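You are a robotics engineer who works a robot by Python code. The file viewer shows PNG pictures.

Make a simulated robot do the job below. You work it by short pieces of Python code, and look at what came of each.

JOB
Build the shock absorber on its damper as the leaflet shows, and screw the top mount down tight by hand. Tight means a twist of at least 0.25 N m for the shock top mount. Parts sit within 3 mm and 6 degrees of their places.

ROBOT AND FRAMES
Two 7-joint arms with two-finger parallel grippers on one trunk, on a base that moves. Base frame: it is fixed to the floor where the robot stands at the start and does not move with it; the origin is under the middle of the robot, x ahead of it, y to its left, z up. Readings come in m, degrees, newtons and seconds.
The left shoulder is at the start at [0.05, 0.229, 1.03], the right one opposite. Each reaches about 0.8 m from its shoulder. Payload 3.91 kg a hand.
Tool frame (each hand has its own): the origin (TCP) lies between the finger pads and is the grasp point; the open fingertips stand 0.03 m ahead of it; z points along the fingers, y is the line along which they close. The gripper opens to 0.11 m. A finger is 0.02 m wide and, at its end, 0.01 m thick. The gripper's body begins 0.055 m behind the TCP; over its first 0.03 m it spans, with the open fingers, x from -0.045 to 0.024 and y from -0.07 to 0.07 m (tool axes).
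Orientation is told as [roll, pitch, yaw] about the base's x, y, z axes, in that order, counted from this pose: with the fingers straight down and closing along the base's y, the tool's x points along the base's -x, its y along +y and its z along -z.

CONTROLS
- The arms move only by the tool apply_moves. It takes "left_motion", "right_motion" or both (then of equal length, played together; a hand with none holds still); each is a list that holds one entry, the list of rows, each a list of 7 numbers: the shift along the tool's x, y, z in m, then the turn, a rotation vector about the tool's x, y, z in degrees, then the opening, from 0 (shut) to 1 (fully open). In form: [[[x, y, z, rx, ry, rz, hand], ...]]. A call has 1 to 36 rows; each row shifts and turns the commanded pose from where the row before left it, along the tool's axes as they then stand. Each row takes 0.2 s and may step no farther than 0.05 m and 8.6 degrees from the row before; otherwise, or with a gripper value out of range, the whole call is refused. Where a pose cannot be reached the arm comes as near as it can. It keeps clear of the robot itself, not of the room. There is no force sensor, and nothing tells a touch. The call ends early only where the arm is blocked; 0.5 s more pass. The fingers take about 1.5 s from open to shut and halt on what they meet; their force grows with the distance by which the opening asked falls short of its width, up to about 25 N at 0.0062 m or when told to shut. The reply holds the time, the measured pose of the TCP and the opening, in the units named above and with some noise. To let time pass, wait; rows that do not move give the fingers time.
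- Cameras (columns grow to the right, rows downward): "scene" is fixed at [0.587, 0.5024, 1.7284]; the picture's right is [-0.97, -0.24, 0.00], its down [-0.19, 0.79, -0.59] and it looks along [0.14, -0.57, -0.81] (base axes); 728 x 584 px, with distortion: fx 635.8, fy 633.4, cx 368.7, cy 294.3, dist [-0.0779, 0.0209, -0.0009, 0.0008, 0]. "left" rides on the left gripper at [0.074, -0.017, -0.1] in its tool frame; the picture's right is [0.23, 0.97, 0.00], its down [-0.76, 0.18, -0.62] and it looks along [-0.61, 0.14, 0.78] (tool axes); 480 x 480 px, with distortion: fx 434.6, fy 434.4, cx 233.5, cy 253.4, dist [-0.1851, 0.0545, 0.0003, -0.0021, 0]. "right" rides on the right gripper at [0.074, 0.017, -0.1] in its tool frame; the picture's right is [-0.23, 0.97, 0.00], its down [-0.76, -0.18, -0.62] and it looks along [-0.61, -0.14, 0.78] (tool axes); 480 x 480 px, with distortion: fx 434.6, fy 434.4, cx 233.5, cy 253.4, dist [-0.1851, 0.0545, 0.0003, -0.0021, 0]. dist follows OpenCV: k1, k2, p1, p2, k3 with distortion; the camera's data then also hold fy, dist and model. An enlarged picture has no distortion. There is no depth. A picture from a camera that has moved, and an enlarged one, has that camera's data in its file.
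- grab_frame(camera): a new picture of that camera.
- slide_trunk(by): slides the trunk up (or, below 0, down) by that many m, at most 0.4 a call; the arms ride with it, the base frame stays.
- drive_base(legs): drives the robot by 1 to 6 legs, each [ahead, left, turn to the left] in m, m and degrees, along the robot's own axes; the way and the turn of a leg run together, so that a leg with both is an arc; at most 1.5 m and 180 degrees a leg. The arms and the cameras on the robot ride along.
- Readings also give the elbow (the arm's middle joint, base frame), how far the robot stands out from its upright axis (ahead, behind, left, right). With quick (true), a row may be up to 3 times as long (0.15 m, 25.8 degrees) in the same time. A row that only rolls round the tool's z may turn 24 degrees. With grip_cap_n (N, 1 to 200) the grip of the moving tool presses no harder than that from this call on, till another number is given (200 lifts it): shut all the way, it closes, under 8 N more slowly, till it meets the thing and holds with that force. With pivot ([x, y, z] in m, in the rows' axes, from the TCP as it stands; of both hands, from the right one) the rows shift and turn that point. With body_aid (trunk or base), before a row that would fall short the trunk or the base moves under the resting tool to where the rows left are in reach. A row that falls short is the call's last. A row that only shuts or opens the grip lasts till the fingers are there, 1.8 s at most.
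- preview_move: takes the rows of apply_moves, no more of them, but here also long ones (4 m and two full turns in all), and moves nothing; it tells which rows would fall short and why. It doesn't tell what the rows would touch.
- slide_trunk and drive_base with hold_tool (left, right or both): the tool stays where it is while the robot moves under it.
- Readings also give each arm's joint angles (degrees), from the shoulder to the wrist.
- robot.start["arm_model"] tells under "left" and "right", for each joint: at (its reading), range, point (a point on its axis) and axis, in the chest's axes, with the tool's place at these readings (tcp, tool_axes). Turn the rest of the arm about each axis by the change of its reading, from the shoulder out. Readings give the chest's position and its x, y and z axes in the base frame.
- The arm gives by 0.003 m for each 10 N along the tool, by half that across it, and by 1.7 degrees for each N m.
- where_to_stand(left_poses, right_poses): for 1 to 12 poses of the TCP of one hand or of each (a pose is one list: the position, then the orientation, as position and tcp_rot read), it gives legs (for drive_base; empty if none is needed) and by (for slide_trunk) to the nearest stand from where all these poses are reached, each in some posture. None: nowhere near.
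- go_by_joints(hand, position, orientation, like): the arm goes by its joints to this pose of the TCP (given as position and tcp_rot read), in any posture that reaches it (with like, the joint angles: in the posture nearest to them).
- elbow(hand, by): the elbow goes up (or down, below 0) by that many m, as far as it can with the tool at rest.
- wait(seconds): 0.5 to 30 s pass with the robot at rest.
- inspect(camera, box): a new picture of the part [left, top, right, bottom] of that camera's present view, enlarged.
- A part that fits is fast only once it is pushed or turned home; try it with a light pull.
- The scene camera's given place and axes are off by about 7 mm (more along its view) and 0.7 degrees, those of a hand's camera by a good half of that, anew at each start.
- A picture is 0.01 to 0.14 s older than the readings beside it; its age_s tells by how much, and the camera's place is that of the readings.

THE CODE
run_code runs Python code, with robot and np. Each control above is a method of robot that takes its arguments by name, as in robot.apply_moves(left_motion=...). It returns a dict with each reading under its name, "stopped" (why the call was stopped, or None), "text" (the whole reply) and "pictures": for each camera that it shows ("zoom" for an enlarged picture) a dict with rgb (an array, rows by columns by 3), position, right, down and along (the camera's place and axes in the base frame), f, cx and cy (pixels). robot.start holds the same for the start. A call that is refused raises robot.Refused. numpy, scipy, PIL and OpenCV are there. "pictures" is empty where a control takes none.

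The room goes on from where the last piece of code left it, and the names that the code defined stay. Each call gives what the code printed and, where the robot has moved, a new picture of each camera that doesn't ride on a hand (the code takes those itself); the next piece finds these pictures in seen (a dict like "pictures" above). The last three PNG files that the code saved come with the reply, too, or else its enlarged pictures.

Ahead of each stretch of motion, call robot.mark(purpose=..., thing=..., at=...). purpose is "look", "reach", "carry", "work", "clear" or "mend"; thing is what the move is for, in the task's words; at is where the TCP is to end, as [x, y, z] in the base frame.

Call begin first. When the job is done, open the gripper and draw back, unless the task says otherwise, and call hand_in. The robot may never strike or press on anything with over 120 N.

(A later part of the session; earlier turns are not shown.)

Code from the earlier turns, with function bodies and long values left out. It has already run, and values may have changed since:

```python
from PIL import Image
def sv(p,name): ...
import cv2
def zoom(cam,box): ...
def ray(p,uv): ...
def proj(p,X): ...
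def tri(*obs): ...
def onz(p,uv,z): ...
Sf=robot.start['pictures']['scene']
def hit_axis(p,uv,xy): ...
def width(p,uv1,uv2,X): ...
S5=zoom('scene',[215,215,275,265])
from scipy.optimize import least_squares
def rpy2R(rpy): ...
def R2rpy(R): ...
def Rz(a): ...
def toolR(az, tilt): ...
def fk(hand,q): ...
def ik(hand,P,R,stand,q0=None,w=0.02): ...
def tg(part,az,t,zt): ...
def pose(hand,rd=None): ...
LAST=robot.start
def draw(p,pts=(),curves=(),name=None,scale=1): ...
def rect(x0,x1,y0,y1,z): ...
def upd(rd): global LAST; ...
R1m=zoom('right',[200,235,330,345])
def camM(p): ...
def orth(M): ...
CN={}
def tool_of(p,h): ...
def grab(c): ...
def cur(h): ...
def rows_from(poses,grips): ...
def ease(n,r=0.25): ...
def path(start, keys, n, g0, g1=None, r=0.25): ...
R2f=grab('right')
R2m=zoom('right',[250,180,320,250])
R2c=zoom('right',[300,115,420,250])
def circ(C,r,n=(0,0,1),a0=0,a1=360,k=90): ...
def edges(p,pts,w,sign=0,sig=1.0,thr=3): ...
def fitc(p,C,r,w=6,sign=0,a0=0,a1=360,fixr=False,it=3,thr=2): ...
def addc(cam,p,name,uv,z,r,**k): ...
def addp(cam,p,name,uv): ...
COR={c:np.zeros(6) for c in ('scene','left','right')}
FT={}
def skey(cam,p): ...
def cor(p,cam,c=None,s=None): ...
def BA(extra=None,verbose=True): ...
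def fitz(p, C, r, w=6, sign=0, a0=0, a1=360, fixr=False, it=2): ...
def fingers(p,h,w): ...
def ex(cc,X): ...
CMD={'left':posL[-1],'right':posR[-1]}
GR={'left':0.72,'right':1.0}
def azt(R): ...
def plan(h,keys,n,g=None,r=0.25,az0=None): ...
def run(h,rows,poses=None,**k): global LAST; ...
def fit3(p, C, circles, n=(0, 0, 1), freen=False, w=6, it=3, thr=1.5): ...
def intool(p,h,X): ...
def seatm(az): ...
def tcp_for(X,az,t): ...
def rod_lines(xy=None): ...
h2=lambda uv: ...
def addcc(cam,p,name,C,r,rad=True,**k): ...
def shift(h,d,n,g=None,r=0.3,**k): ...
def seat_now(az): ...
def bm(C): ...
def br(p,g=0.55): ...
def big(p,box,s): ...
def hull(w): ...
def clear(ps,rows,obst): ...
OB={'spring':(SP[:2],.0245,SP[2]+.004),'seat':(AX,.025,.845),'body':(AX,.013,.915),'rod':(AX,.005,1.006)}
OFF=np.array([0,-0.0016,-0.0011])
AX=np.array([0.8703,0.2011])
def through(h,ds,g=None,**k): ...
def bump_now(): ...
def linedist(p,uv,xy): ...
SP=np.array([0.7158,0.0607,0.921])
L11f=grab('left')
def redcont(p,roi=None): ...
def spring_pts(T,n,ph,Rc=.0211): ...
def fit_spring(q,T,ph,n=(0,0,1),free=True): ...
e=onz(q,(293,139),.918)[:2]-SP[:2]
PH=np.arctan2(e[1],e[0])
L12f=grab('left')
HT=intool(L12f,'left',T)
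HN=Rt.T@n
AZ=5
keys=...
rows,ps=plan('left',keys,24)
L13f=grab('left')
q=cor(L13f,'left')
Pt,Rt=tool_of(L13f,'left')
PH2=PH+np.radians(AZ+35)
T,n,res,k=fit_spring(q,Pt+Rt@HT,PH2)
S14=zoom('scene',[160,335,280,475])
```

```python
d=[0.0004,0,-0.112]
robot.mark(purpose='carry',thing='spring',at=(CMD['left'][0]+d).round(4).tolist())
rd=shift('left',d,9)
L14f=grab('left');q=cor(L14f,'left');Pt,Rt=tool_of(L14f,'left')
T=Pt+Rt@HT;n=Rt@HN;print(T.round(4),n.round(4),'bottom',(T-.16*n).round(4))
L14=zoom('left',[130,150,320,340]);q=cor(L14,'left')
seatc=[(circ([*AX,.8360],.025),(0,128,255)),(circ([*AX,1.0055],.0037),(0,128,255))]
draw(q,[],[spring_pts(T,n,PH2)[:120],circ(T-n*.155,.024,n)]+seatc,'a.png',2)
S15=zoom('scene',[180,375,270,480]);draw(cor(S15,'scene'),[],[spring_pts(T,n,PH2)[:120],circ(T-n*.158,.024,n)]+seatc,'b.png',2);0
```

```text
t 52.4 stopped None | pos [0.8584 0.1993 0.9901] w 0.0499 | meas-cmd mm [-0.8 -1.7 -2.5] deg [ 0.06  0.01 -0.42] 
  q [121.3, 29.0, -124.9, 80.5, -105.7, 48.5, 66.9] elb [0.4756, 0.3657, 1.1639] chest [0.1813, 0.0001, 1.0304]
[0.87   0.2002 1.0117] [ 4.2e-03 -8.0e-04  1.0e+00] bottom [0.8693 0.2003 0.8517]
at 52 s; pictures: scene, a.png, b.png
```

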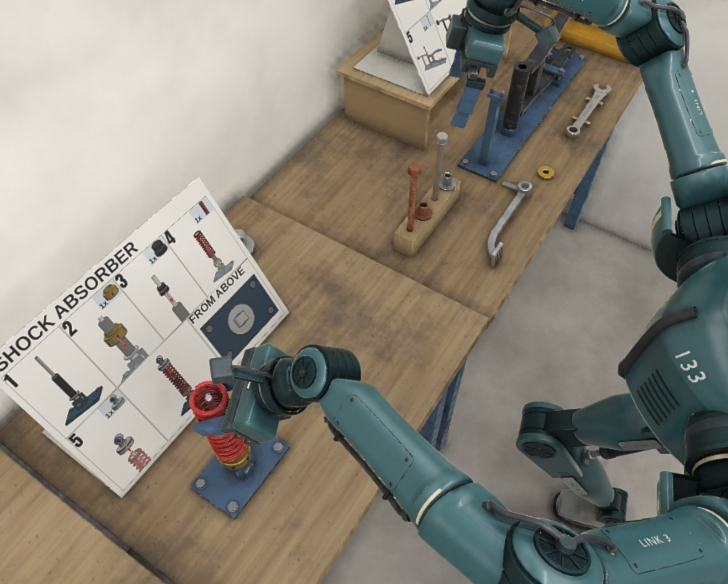

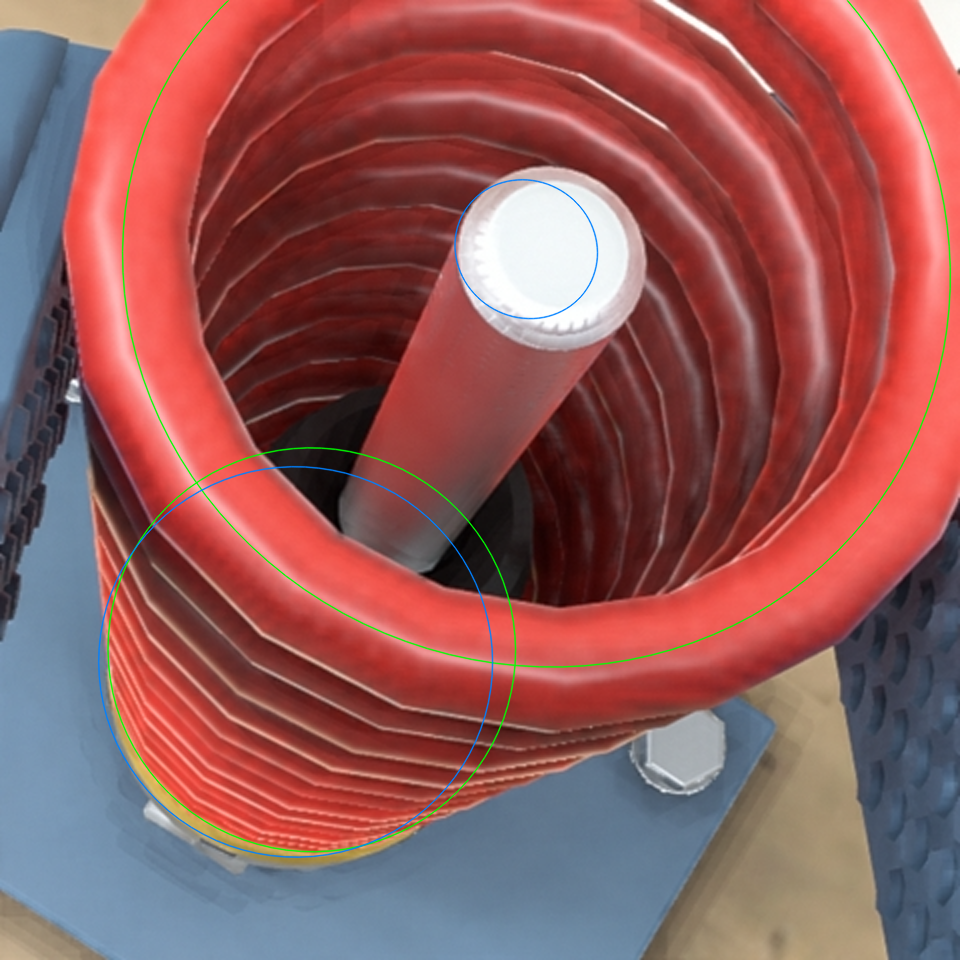

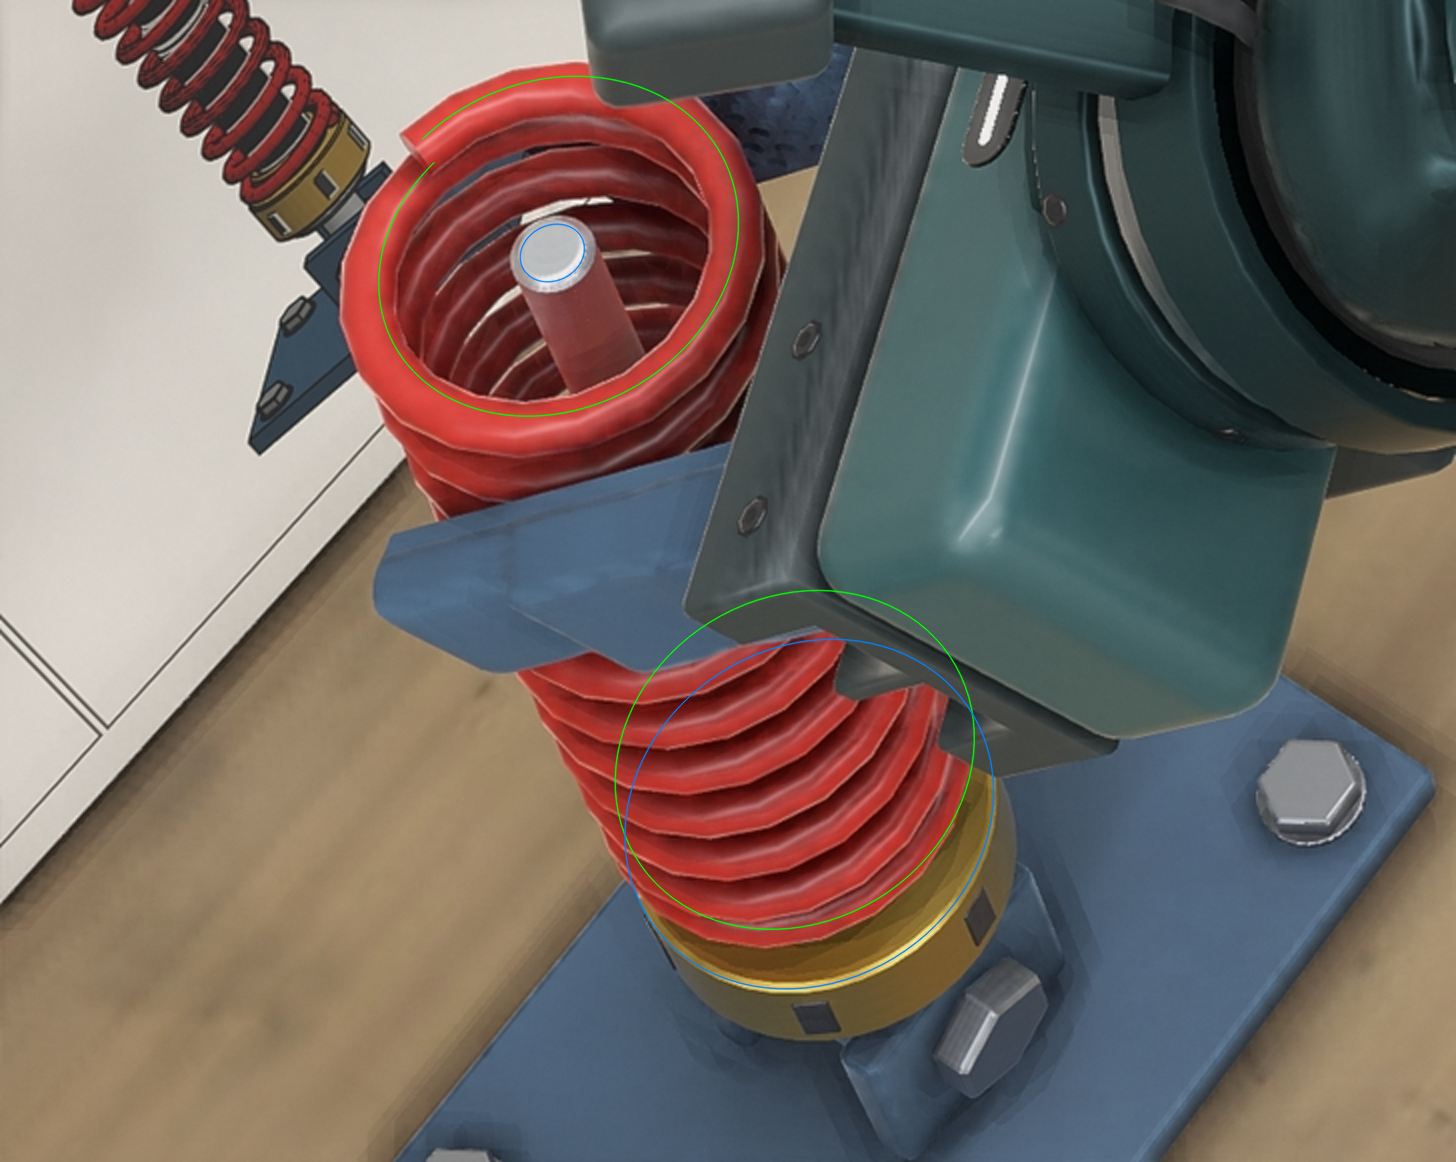

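```python
c=[0,-0.0007]
robot.mark(purpose='carry',thing='spring',at=(CMD['left'][0]+[0,-.0007,-.0155]).round(4).tolist())
rd=through('left',[[*c,-.001],[*c,-.004],[*c,-.008],[*c,-.012],[*c,-.0145],[*c,-.0155]])
L15f=grab('left');q=cor(L15f,'left');Pt,Rt=tool_of(L15f,'left')
T=Pt+Rt@HT;n=Rt@HN;print(T.round(4),n.round(4),'bottom',(T-.16*n).round(4))
L15=zoom('left',[130,150,320,340]);q=cor(L15,'left')
draw(q,[],[spring_pts(T,n,PH2)[:120],circ(T-n*.155,.024,n)]+seatc,'a.png',2)
S16=zoom('scene',[180,375,270,480]);draw(cor(S16,'scene'),[],[spring_pts(np.r_[AX,0.997],np.array([0,0,1.]),PH2)[:120],circ([*AX,.839],.024)],'b.png',2);0
```

```text
t 53.7 stopped None | pos [0.8596 0.1996 0.9784] w 0.0499 | meas-cmd mm [ 0.4 -0.7  1.3] deg [ 0.06  0.01 -0.32] 
  q [118.5, 29.9, -122.7, 81.2, -109.3, 49.2, 68.4] elb [0.4803, 0.3686, 1.1541] chest [0.18, 0.0006, 1.0307]
[0.87   0.1996 1.0011] [-0.e+00  9.e-04  1.e+00] bottom [0.87   0.1995 0.8411]
at 54 s; pictures: scene, a.png, b.png
```

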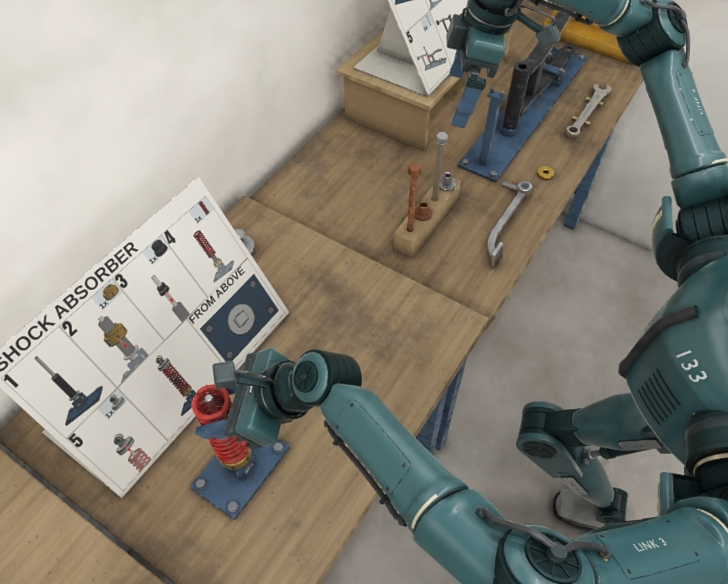

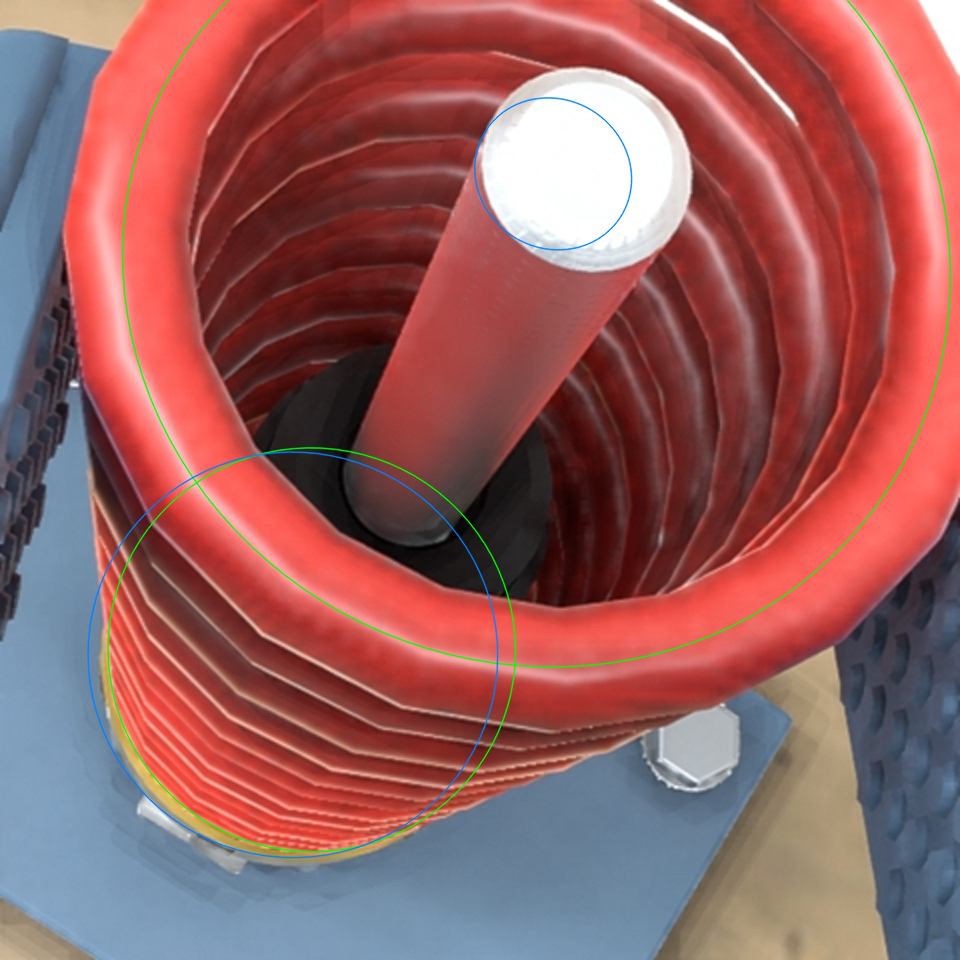

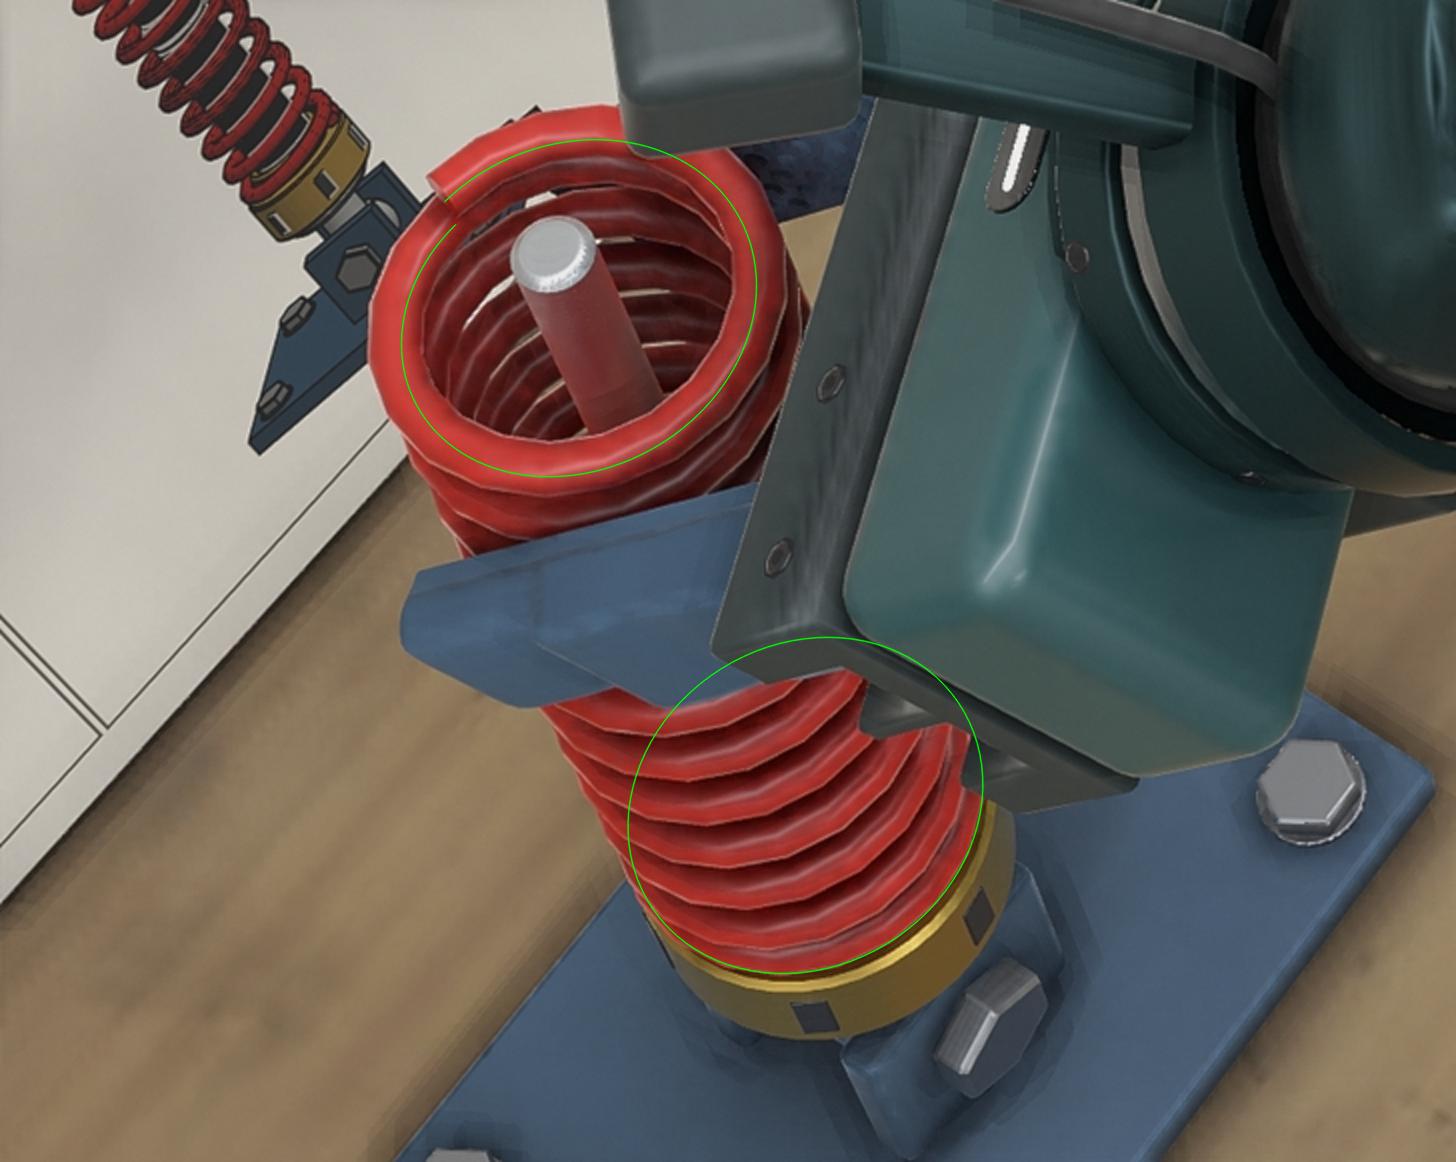

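```python
qr=cor(R2m,'right');qs=cor(S5,'scene');q1=cor(R1m,'right')
for z in (0.772,0.776,0.78):
    C,r,res,k=fitc(qr,onz(qr,(234,717),z),.026,sign=0,w=8,a0=60,a1=300);print(z,C.round(4),round(r,4),res)
    C2,r2,res,k=fitc(qs,C,r,sign=0,w=14,a0=140,a1=260,fixr=True);print('  scene',C2.round(4),res)
    C3,r3,res,k=fitc(q1,C,r,sign=0,w=6,a0=90,a1=260,fixr=True);print('  r1',C3.round(4),res)
qc=cor(R2c,'right')
print('leaflet foot back corner',onz(qc,(556-480,875-480),0.762),'inner',onz(qc,(708-480,888-480),0.762))
print('eye top edge',onz(qr,(200,800-480),.815),onz(qr,(285,775-480),.815))
lt=[onz(cor(Sf,'scene'),(199,178),z) for z in (1.0,1.02,1.04)];print(lt)
print('edge',[tri((cor(R2f,'right'),(370,300)),(cor(Sf,'scene'),uv)) for uv in ((235,233),(225,218),(215,203),(205,187))])
Image.fromarray(np.hstack([cv2.resize(R2m['rgb'],None,fx=2,fy=2,interpolation=cv2.INTER_CUBIC),cv2.resize(S5['rgb'][100:580,150:630],None,fx=2,fy=2,interpolation=cv2.INTER_CUBIC)])).save('a.png')
```

```text
Traceback (most recent call last):
  File "code43", line 4, in <module>
    C,r,res,k=fitc(qr,onz(qr,(234,717),z),.026,sign=0,w=8,a0=60,a1=300);print(z,C.round(4),round(r,4),res)
              ~~~~^^^^^^^^^^^^^^^^^^^^^^^^^^^^^^^^^^^^^^^^^^^^^^^^^^^^^
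  File "code15", line 24, in fitc
    Q=np.array([(lambda o,d:o+d*(C[2]-o[2])/d[2])(*ray(p,u)) for u in e])[:,:2]
      ~~~~~~~~~~~~~~~~~~~~~~~~~~~~~~~~~~~~~~~~~~~~~~~~~~~~~~~~~~~~~~~~~~~^^^^^^
IndexError: too many indices for array: array is 1-dimensional, but 2 were indexed
at 54 s; pictures: none, as the robot has not moved
```

```python
qr=cor(R2m,'right');qs=cor(S5,'scene');q1=cor(R1m,'right')
for z in (0.772,0.776,0.78):
    C,r,res,k=fitc(qr,onz(qr,(234,237),z),.026,sign=0,w=8,a0=60,a1=300);print(z,C.round(4),round(r,4),res)
    C2,r2,res,k=fitc(qs,C,r,sign=0,w=14,a0=140,a1=260,fixr=True);print('  scene',C2.round(4),res)
    C3,r3,res,k=fitc(q1,C,r,sign=0,w=6,a0=90,a1=260,fixr=True);print('  r1',C3.round(4),res)
qc=cor(R2c,'right')
print('leaflet foot back corner',onz(qc,(556-480,875-480),0.762),'inner',onz(qc,(708-480,888-480),0.762))
print('eye top edge',onz(qr,(200,800-480),.815),onz(qr,(285,775-480),.815))
lt=[onz(cor(Sf,'scene'),(199,178),z) for z in (1.0,1.02,1.04)];print(lt)
print('edge',[tri((cor(R2f,'right'),(370,300)),(cor(Sf,'scene'),uv)) for uv in ((235,233),(225,218),(215,203),(205,187))])
Image.fromarray(np.hstack([cv2.resize(R2m['rgb'],None,fx=2,fy=2,interpolation=cv2.INTER_CUBIC),cv2.resize(S5['rgb'][100:580,150:630],None,fx=2,fy=2,interpolation=cv2.INTER_CUBIC)])).save('a.png')
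```

```text
0.772 [ 1.0244 -0.2224  0.772 ] 0.028 0.059
  scene [ 1.0246 -0.2239  0.772 ] 0.134
  r1 [ 1.0236 -0.2229  0.772 ] 0.011
0.776 [ 1.0203 -0.2231  0.776 ] 0.0278 0.059
  scene [ 1.0221 -0.2232  0.776 ] 0.504
  r1 [ 1.0193 -0.222   0.776 ] 0.008
0.78 [ 1.0163 -0.2237  0.78  ] 0.0276 0.052
  scene [ 1.0194 -0.2218  0.78  ] 0.27
  r1 [ 1.0151 -0.2211  0.78  ] 0.005
leaflet foot back corner [ 1.0626 -0.1667  0.762 ] inner [ 1.0787 -0.0896  0.762 ]
eye top edge [ 1.0047 -0.2357  0.815 ] [ 0.9985 -0.2177  0.815 ]
[array([ 1.0381, -0.1727,  1.    ]), array([ 1.0258, -0.1541,  1.02  ]), array([ 1.0135, -0.1356,  1.04  ])]
edge [(array([ 0.978 , -0.1308,  0.9496]), [18.8, 18.8]), (array([ 0.9888, -0.1371,  0.9578]), [4.0, 4.0]), (array([ 0.9987, -0.1429,  0.967 ]), [10.6, 10.6]), (array([ 1.0074, -0.1487,  0.9781]), [25.7, 25.7])]
at 54 s; pictures: a.png
```

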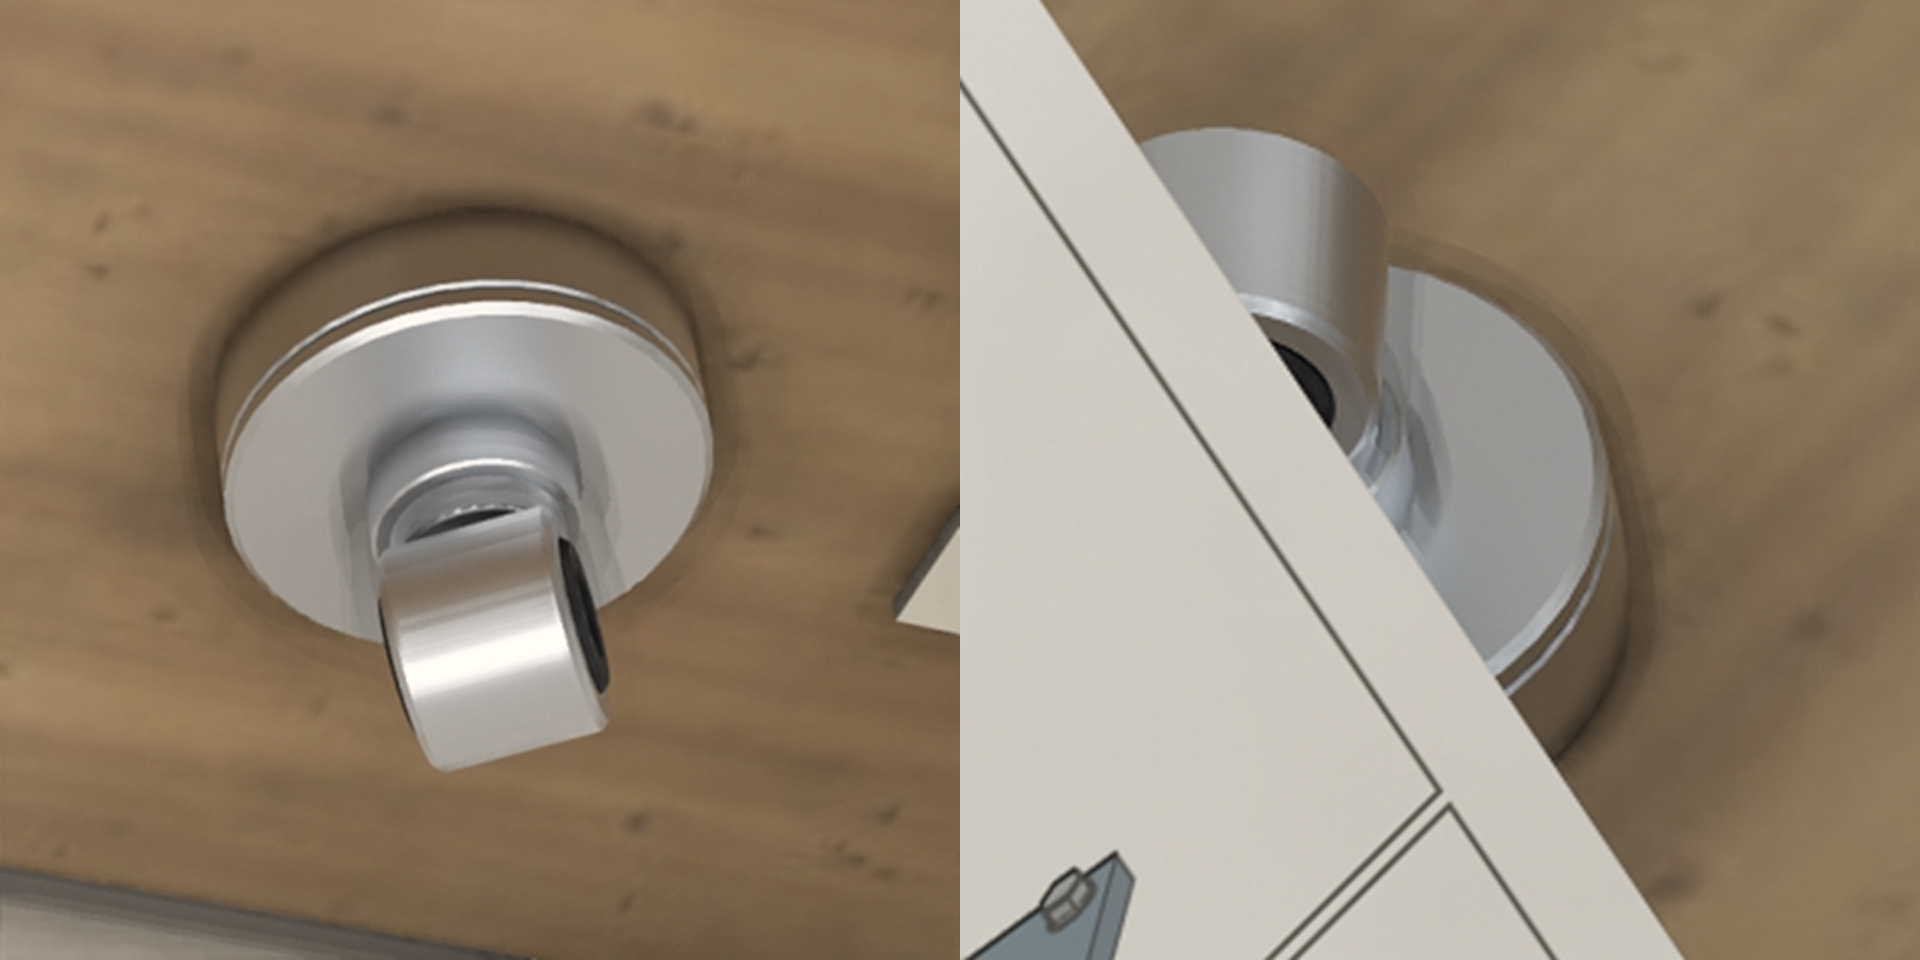

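```python
MT=np.array([1.023,-0.2226]);ST2=(0.36,0.05,20,1.11)
q=[85,50,-90,60,-90,80,0]
for n,P,az in (('hover',(*MT,0.93),19),('mount',(*MT,.81),19),('dhi',(*AX,1.10),200),('damper',(*AX,1.045),230)):
    r_=ik('right',P,toolR(az,0),ST2,q0=q if n in('hover','mount') else [110,5,-99,57,-67,97,-140]);print(n,*r_)
print(robot.where_to_stand(right_poses=[[*MT,.81,*R2rpy(toolR(19,0))],[*AX,1.10,*R2rpy(toolR(200,0))]])['text'])
def predrive(P,R): 
    M=Rz(-ST2[2]);return M@(np.array(P)-[ST2[0],ST2[1],0.08])+[0.181,0,0],M@R
Rv=toolR(-32,100);Pv=np.array([0.640,0.394,1.06])-Rv@CN['left'][0];Pp,Rp=predrive(Pv,Rv);print(Pv,Pp,azt(Rp))
print(ik('left',Pp,Rp,(0.181,0,0,1.03),q0=LAST['left_joint angles']))
P0=CMD['left'][0].copy();GR['left']=0.62
keys=[(0.25,P0+[-0.06,-0.005,0.004],3,54),(0.62,np.array([0.69,0.17,0.975]),-28,76),(1,Pp,*azt(Rp))]
rows,ps=plan('left',keys,16);GR['left']=0
OB['spring']=(AX,.0245,1.001);clear(ps,rows,{'spring':OB['spring']});print(robot.preview_move(left_motion=[rows])['text'])
```

```text
hover [ 92.  58. -91.  62. -89.  91.   5.] 0.0 [ 0.74 -0.33  1.12]
mount [ 75.  56. -87.  58. -92.  78.   3.] 0.0 [ 0.74 -0.31  1.06]
dhi [ 114.    8.  -96.   59.  -68.  100. -128.] 0.0 [ 0.76 -0.07  1.23]
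damper [ 108.   10.  -95.   66.  -73.   95. -155.] 0.0 [ 0.77 -0.08  1.2 ]
legs: [[0.225, 0.15, 0.0], [0.0, 0.0, 30.0]]
by: 0.0
[0.72529921 0.32041727 1.00448904] [0.61675713 0.12916942 0.92448904] (np.float64(-52.0), np.float64(100.0))
(array([  41.,   69.,  -66.,  127., -103.,  -18.,  -13.]), np.float64(0.0), array([0.32, 0.51, 0.94]))
rows 16 max step 0.0246 9.66
spring [9, 9, 10, 19, 32, 47, 64, 81, 98, 114, 131, 148, 163, 175, 183, 187]
lowest [950, 951, 953, 954, 955, 956, 956, 957, 950, 942, 930, 916, 895, 869, 851, 842]
every row is in reach
at 54 s; pictures: scene
```

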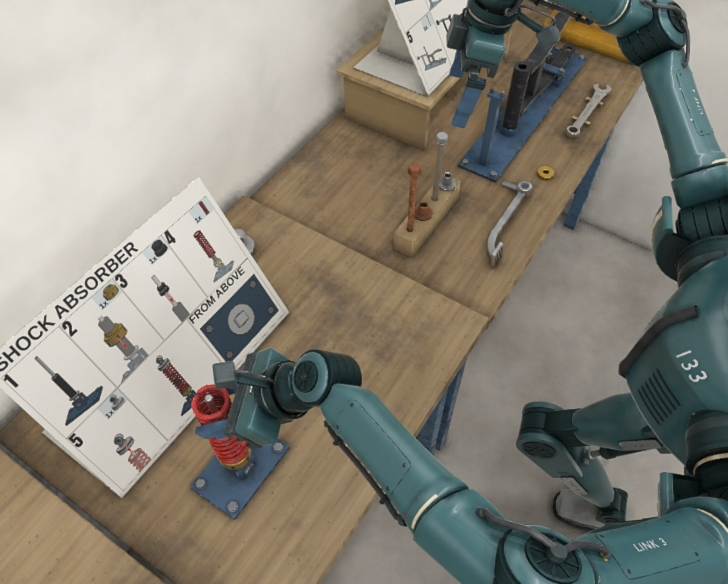

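```python
GR['left']=0.62
rows,ps=plan('left',keys,19);GR['left']=0
robot.mark(purpose='clear',thing='spring',at=Pp.round(4).tolist())
rd=run('left',[[0,0,0,0,0,0,0.62]])
rd=run('left',rows)
S17=zoom('scene',[180,375,270,480]);draw(cor(S17,'scene'),[],[spring_pts(np.r_[AX,1.0],np.array([0,0,1.]),PH2)[:120],circ([*AX,.840],.024)],'b.png',2);sv(grab('left'),'a.png')
```

```text
rows 19 max step 0.021 8.2
t 54.3 stopped None | pos [0.8596 0.1993 0.974 ] w 0.0684 | meas-cmd mm [ 0.4 -1.  -3.1] deg [ 0.07 -0.09 -0.32] 
  q [118.3, 30.0, -122.9, 81.4, -109.9, 49.0, 69.0] elb [0.4803, 0.3688, 1.1516] chest [0.1802, 0.0006, 1.0305]
t 58.7 stopped None | pos [0.6143 0.1286 0.9232] w 0.0684 | meas-cmd mm [-2.5 -0.6 -1.3] deg [ 0.24 -0.14 -0.08] 
  q [13.8, 59.1, -33.3, 126.8, -165.0, -6.1, 41.4] elb [0.289, 0.4875, 0.8731] chest [0.1809, 0.0001, 1.0334]
at 59 s; pictures: scene, b.png, a.png
```

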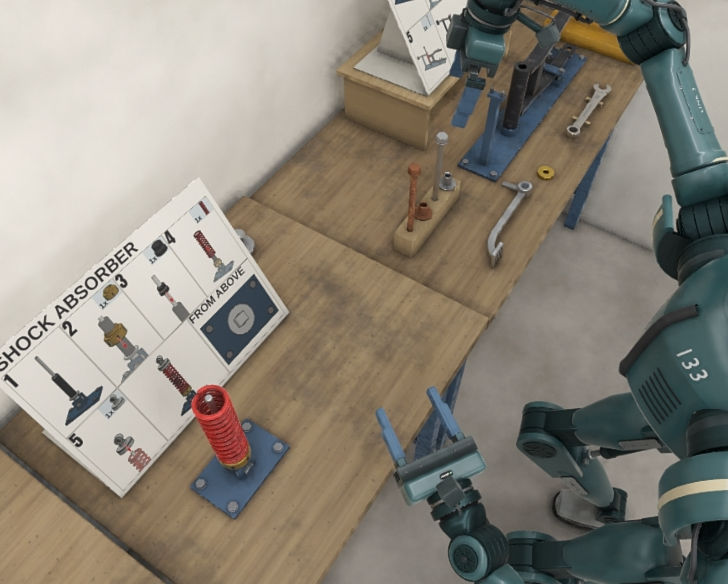

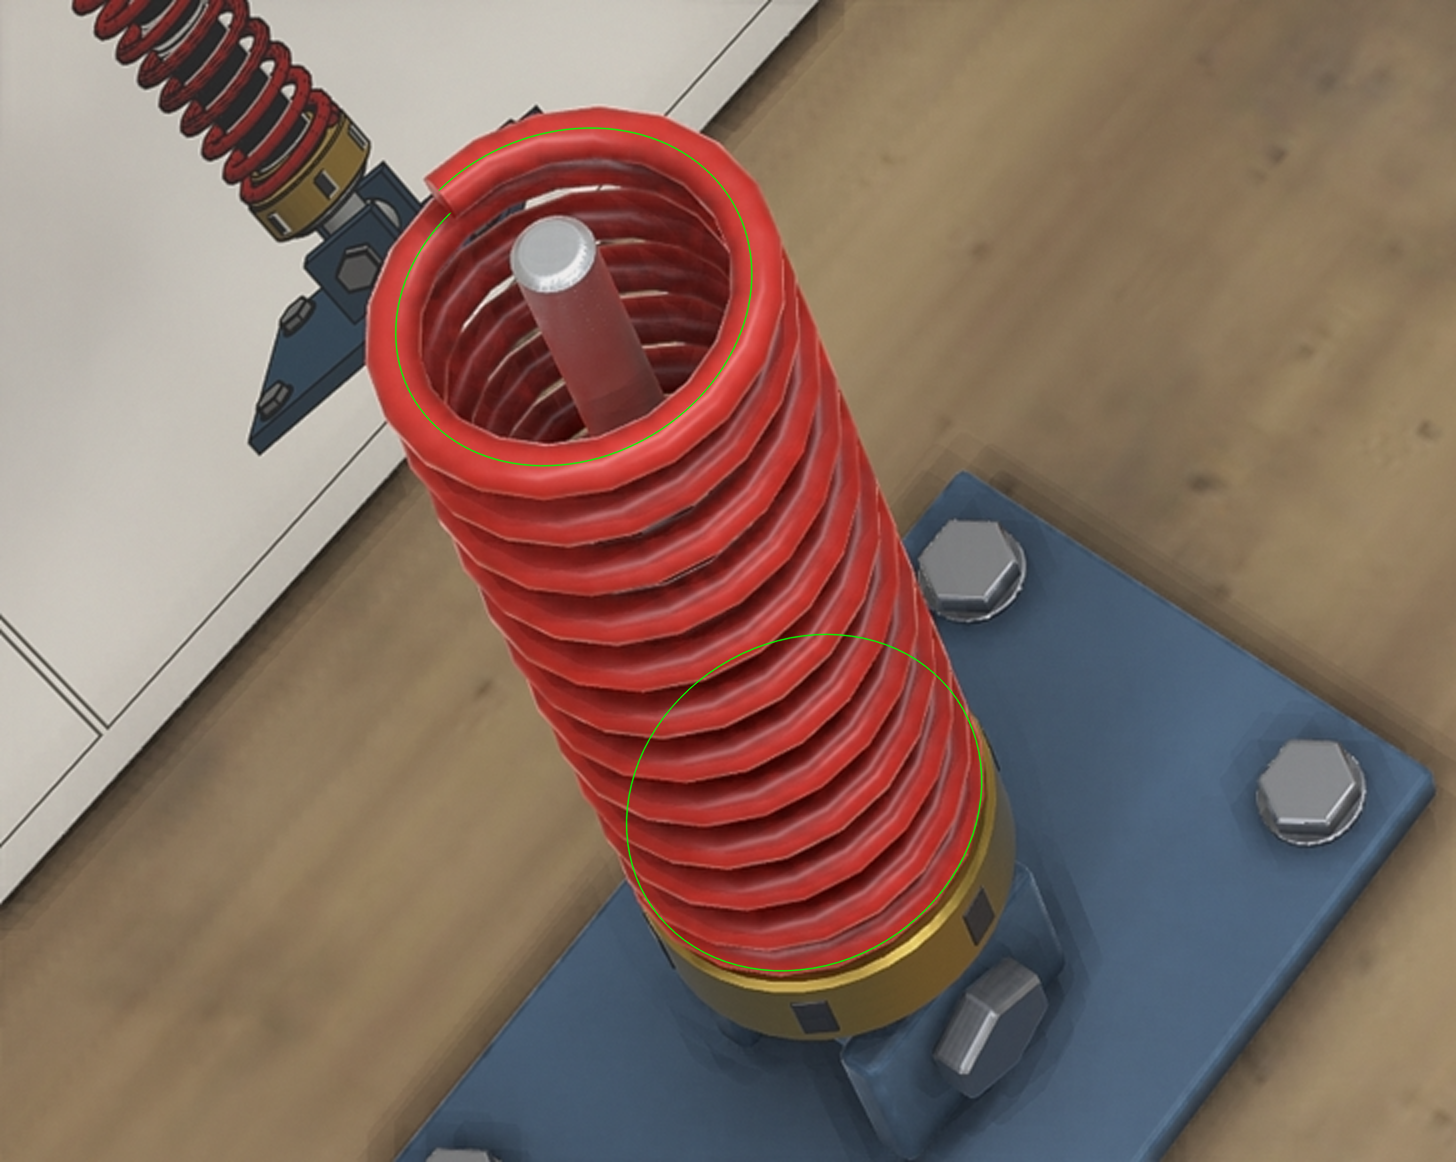

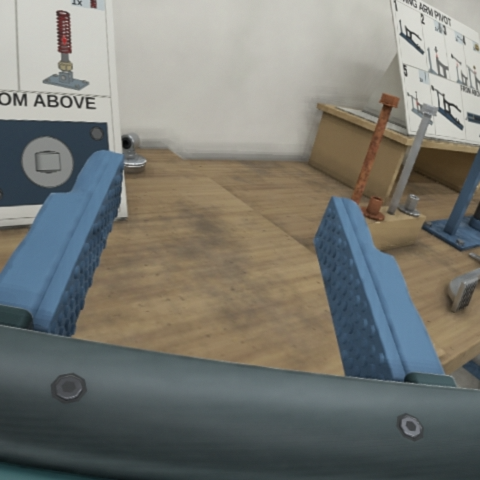

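```python
L16=zoom('left',[100,120,170,190]);sv(L16,'a.png')
robot.mark(purpose='reach',thing='shock top mount',at=[0.895,-0.075,1.24])
rd=upd(robot.slide_trunk(by=0.08))
rd=upd(robot.drive_base(legs=[[0.186,0.018,20]]));print(rd['robot x, y, heading'],rd['chest position'],rd['chest axes'],rd['stands out'])
L17f=grab('left');R3f=grab('right');Image.fromarray(np.hstack([L17f['rgb'],R3f['rgb']])).save('b.png')
```

```text
t 60.3 stopped None
  left [0.6156, 0.1284, 1.0025] [-178.7, 80.2, -51.0] 0.0684 [14.4, 59.3, -33.5, 127.1, -164.3, -5.6, 41.2] elb [0.2891, 0.4879, 0.9521]
  right [0.6401, -0.3017, 1.2383] [-0.3, -11.8, 10.2] 0.1099 [140.5, 47.6, -106.0, 80.3, -65.0, 106.2, -157.0] elb [0.3754, -0.4453, 1.2797]
t 66.4 stopped stopped in leg 1: the robot was blocked (the scanner: something stands in the base's way); the commanded pose is now the measured one
  left [0.716, 0.2869, 1.0025] [-178.4, 80.2, -33.7] 0.0684 [14.5, 59.3, -33.5, 127.2, -164.3, -5.5, 41.3] elb [0.299, 0.5388, 0.955]
  right [0.8626, -0.1174, 1.2389] [-0.2, -12.0, 27.0] 0.1099 [140.5, 47.5, -105.9, 80.1, -65.0, 106.3, -157.0] elb [0.6518, -0.3328, 1.2766]
[0.3342, 0.0396, 16.6] [0.3365, 0.0373, 1.1113] [[0.9578, 0.2875, 0.0], [-0.2875, 0.9578, 0.0], [0.0, 0.0, 1.0]] [0.494, 0.295, 0.563, 0.512]
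at 66 s; pictures: scene, a.png, b.png
```

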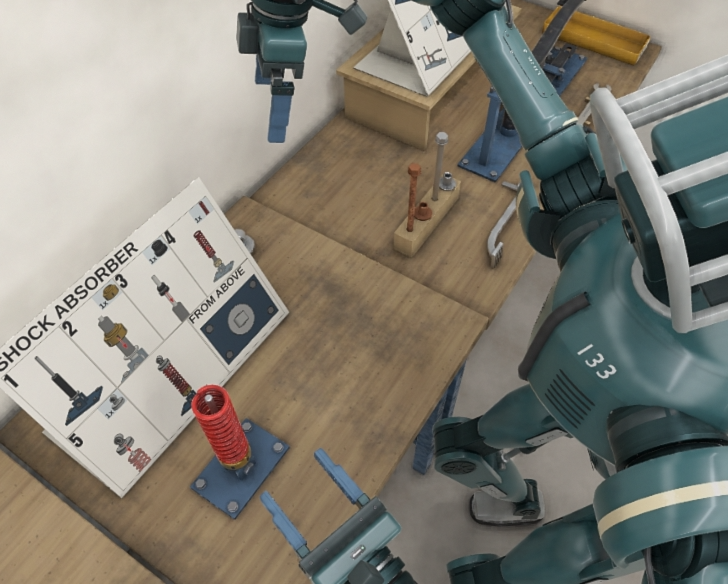

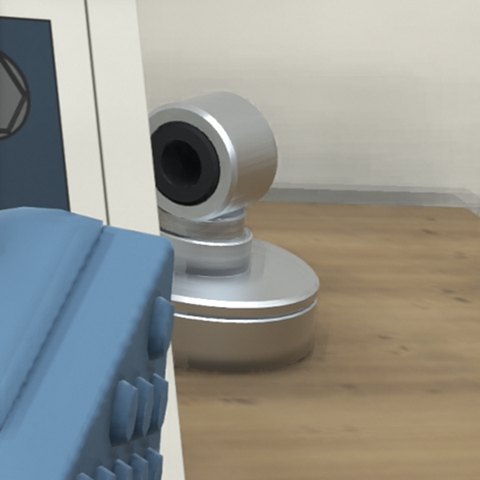

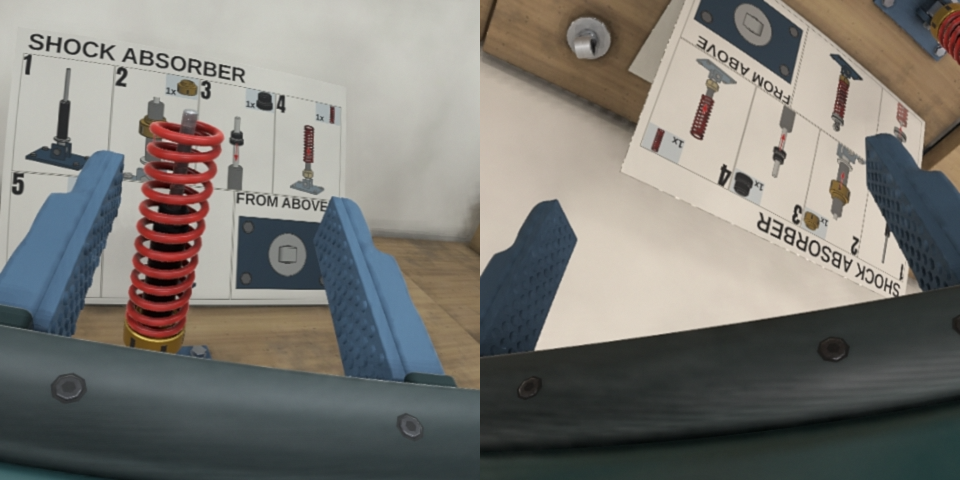

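```python
ST2=(0.3365,0.0373,16.7,1.111)
for n,P,az in (('hover',(*MT,0.93),19),('mount',(*MT,.81),19),('dhi',(*AX,1.09),200),('damper',(*AX,1.045),230)):
    r_=ik('right',P,toolR(az,0),ST2,q0=[85,50,-90,60,-90,80,0] if n in('hover','mount') else [110,5,-99,57,-67,97,-140]);print(n,*r_)
print(robot.where_to_stand(right_poses=[[*MT,.81,*R2rpy(toolR(19,0))],[*AX,1.09,*R2rpy(toolR(200,0))]])['text'])
R3=zoom('right',[73,3,143,73]);R3a=zoom('right',[375,0,480,70]);R3b=zoom('right',[120,50,220,190]);L17=zoom('left',[135,90,245,200]);Sg=zoom('scene',[170,160,230,210])
Image.fromarray(np.vstack([np.hstack([R3['rgb'],draw(cor(R3a,'right'),[FT[n] for n in 'ABCD']),R3b['rgb']]),np.hstack([L17['rgb'],Sg['rgb'][50:530,124:604],L16['rgb']])])).save('a.png')
```

```text
hover [ 93.  45. -94.  47. -87.  90.  -1.] 0.0 [ 0.73 -0.3   1.12]
mount [ 78.  42. -89.  41. -90.  78.  -3.] 0.0 [ 0.73 -0.28  1.06]
dhi [ 110.   -3.  -95.   42.  -72.  101. -138.] 0.0 [ 0.72 -0.05  1.22]
damper [ 106.   -0.  -94.   48.  -75.   97. -164.] 0.0 [ 0.73 -0.06  1.19]
legs: [[0.075, 0.075, 0.0], [0.0, 0.0, 15.0]]
by: -0.1
at 66 s; pictures: scene, a.png
```

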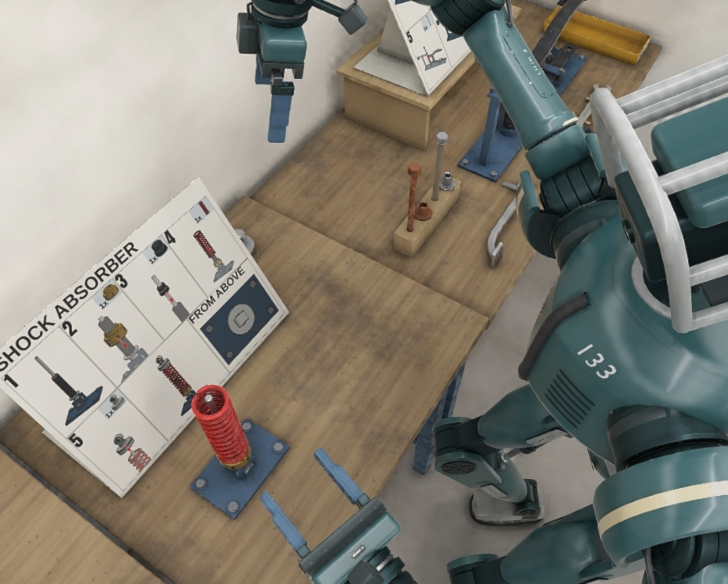

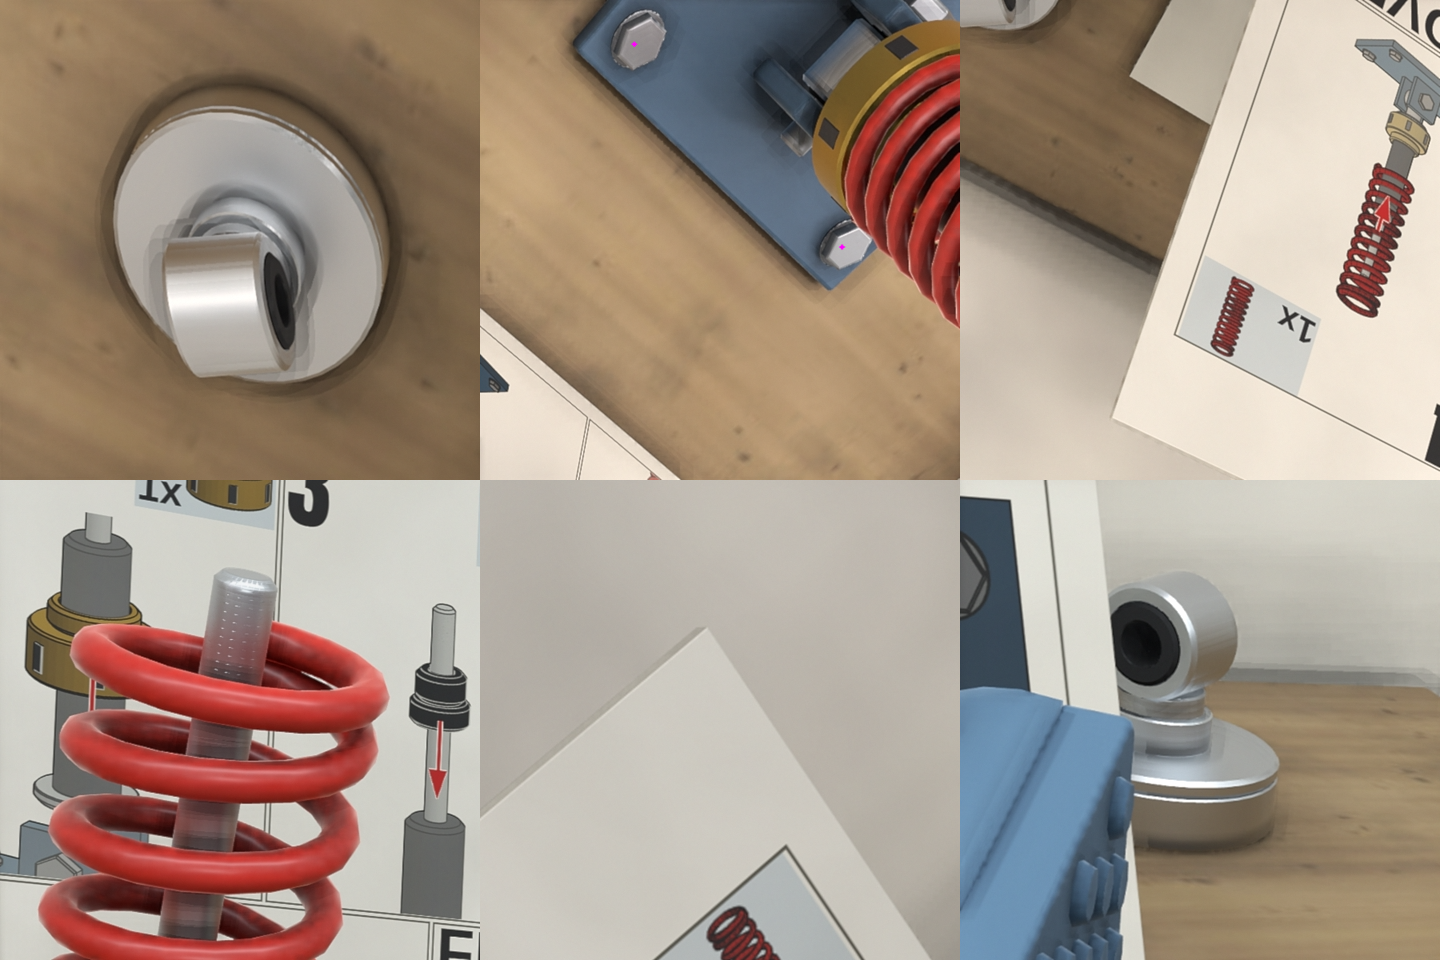

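```python
addp('right',R3a,'B',(158,39));addp('right',R3a,'D',(368,244))
addp('right',R3b,'lt',(152,418));addp('scene',Sg,'lt',(351,198));addp('right',R3b,'lt2',(215,334));addp('scene',Sg,'lt2',(430,416))
addp('right',R3b,'foot',(170,76));addp('right',R2c,'foot',(76,395));addp('left',L17,'rod',(245,96))
BA(ex,verbose=False)
def mm(C,azi,zt=0.0,ze=0.026,he=.010):
    e=np.array([np.cos(np.radians(azi)),np.sin(np.radians(azi)),0]);E=np.array(C)+[0,0,ze]
    def vc(c,r):
        t=np.linspace(0,2*np.pi,60);f=np.cross(e,[0,0,1]);return c+r*(np.outer(np.cos(t),f)+np.outer(np.sin(t),[0,0,1]))
    return [circ(C,.0268),(circ(np.array(C)-[0,0,.0145],.028),(0,128,255)),(vc(E+e*(he-.001),.013),(255,0,0)),(vc(E-e*(he-.001),.013),(255,0,0)),(vc(E+e*(he+.001),.0085),(255,255,0))]
Cm=np.array([1.0225,-0.2226,0.7755])
views=[(R3,'right'),(R2m,'right'),(L16,'left')]
ims=[draw(cor(p,c),[],mm(Cm,109),scale=2)[100:860,100:860] for p,c in views]+[draw(cor(S5,'scene'),[],mm(Cm,109),scale=2)[250:1010,350:1110]]
Image.fromarray(np.vstack([np.hstack(ims[:2]),np.hstack(ims[2:])])).save('a.png');print({k:FT[k].round(4) for k in ('lt','lf','foot','rod')},COR['right'].round(4))
```

```text
{'lt': array([ 1.0229, -0.1512,  1.0261]), 'lf': array([ 0.8827, -0.0984,  0.7662]), 'foot': array([ 1.0621, -0.1661,  0.7627]), 'rod': array([0.8692, 0.2011, 1.0073])} [ 0.0012  0.0007 -0.0047  0.0031  0.0006 -0.0058]
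at 66 s; pictures: a.png
```

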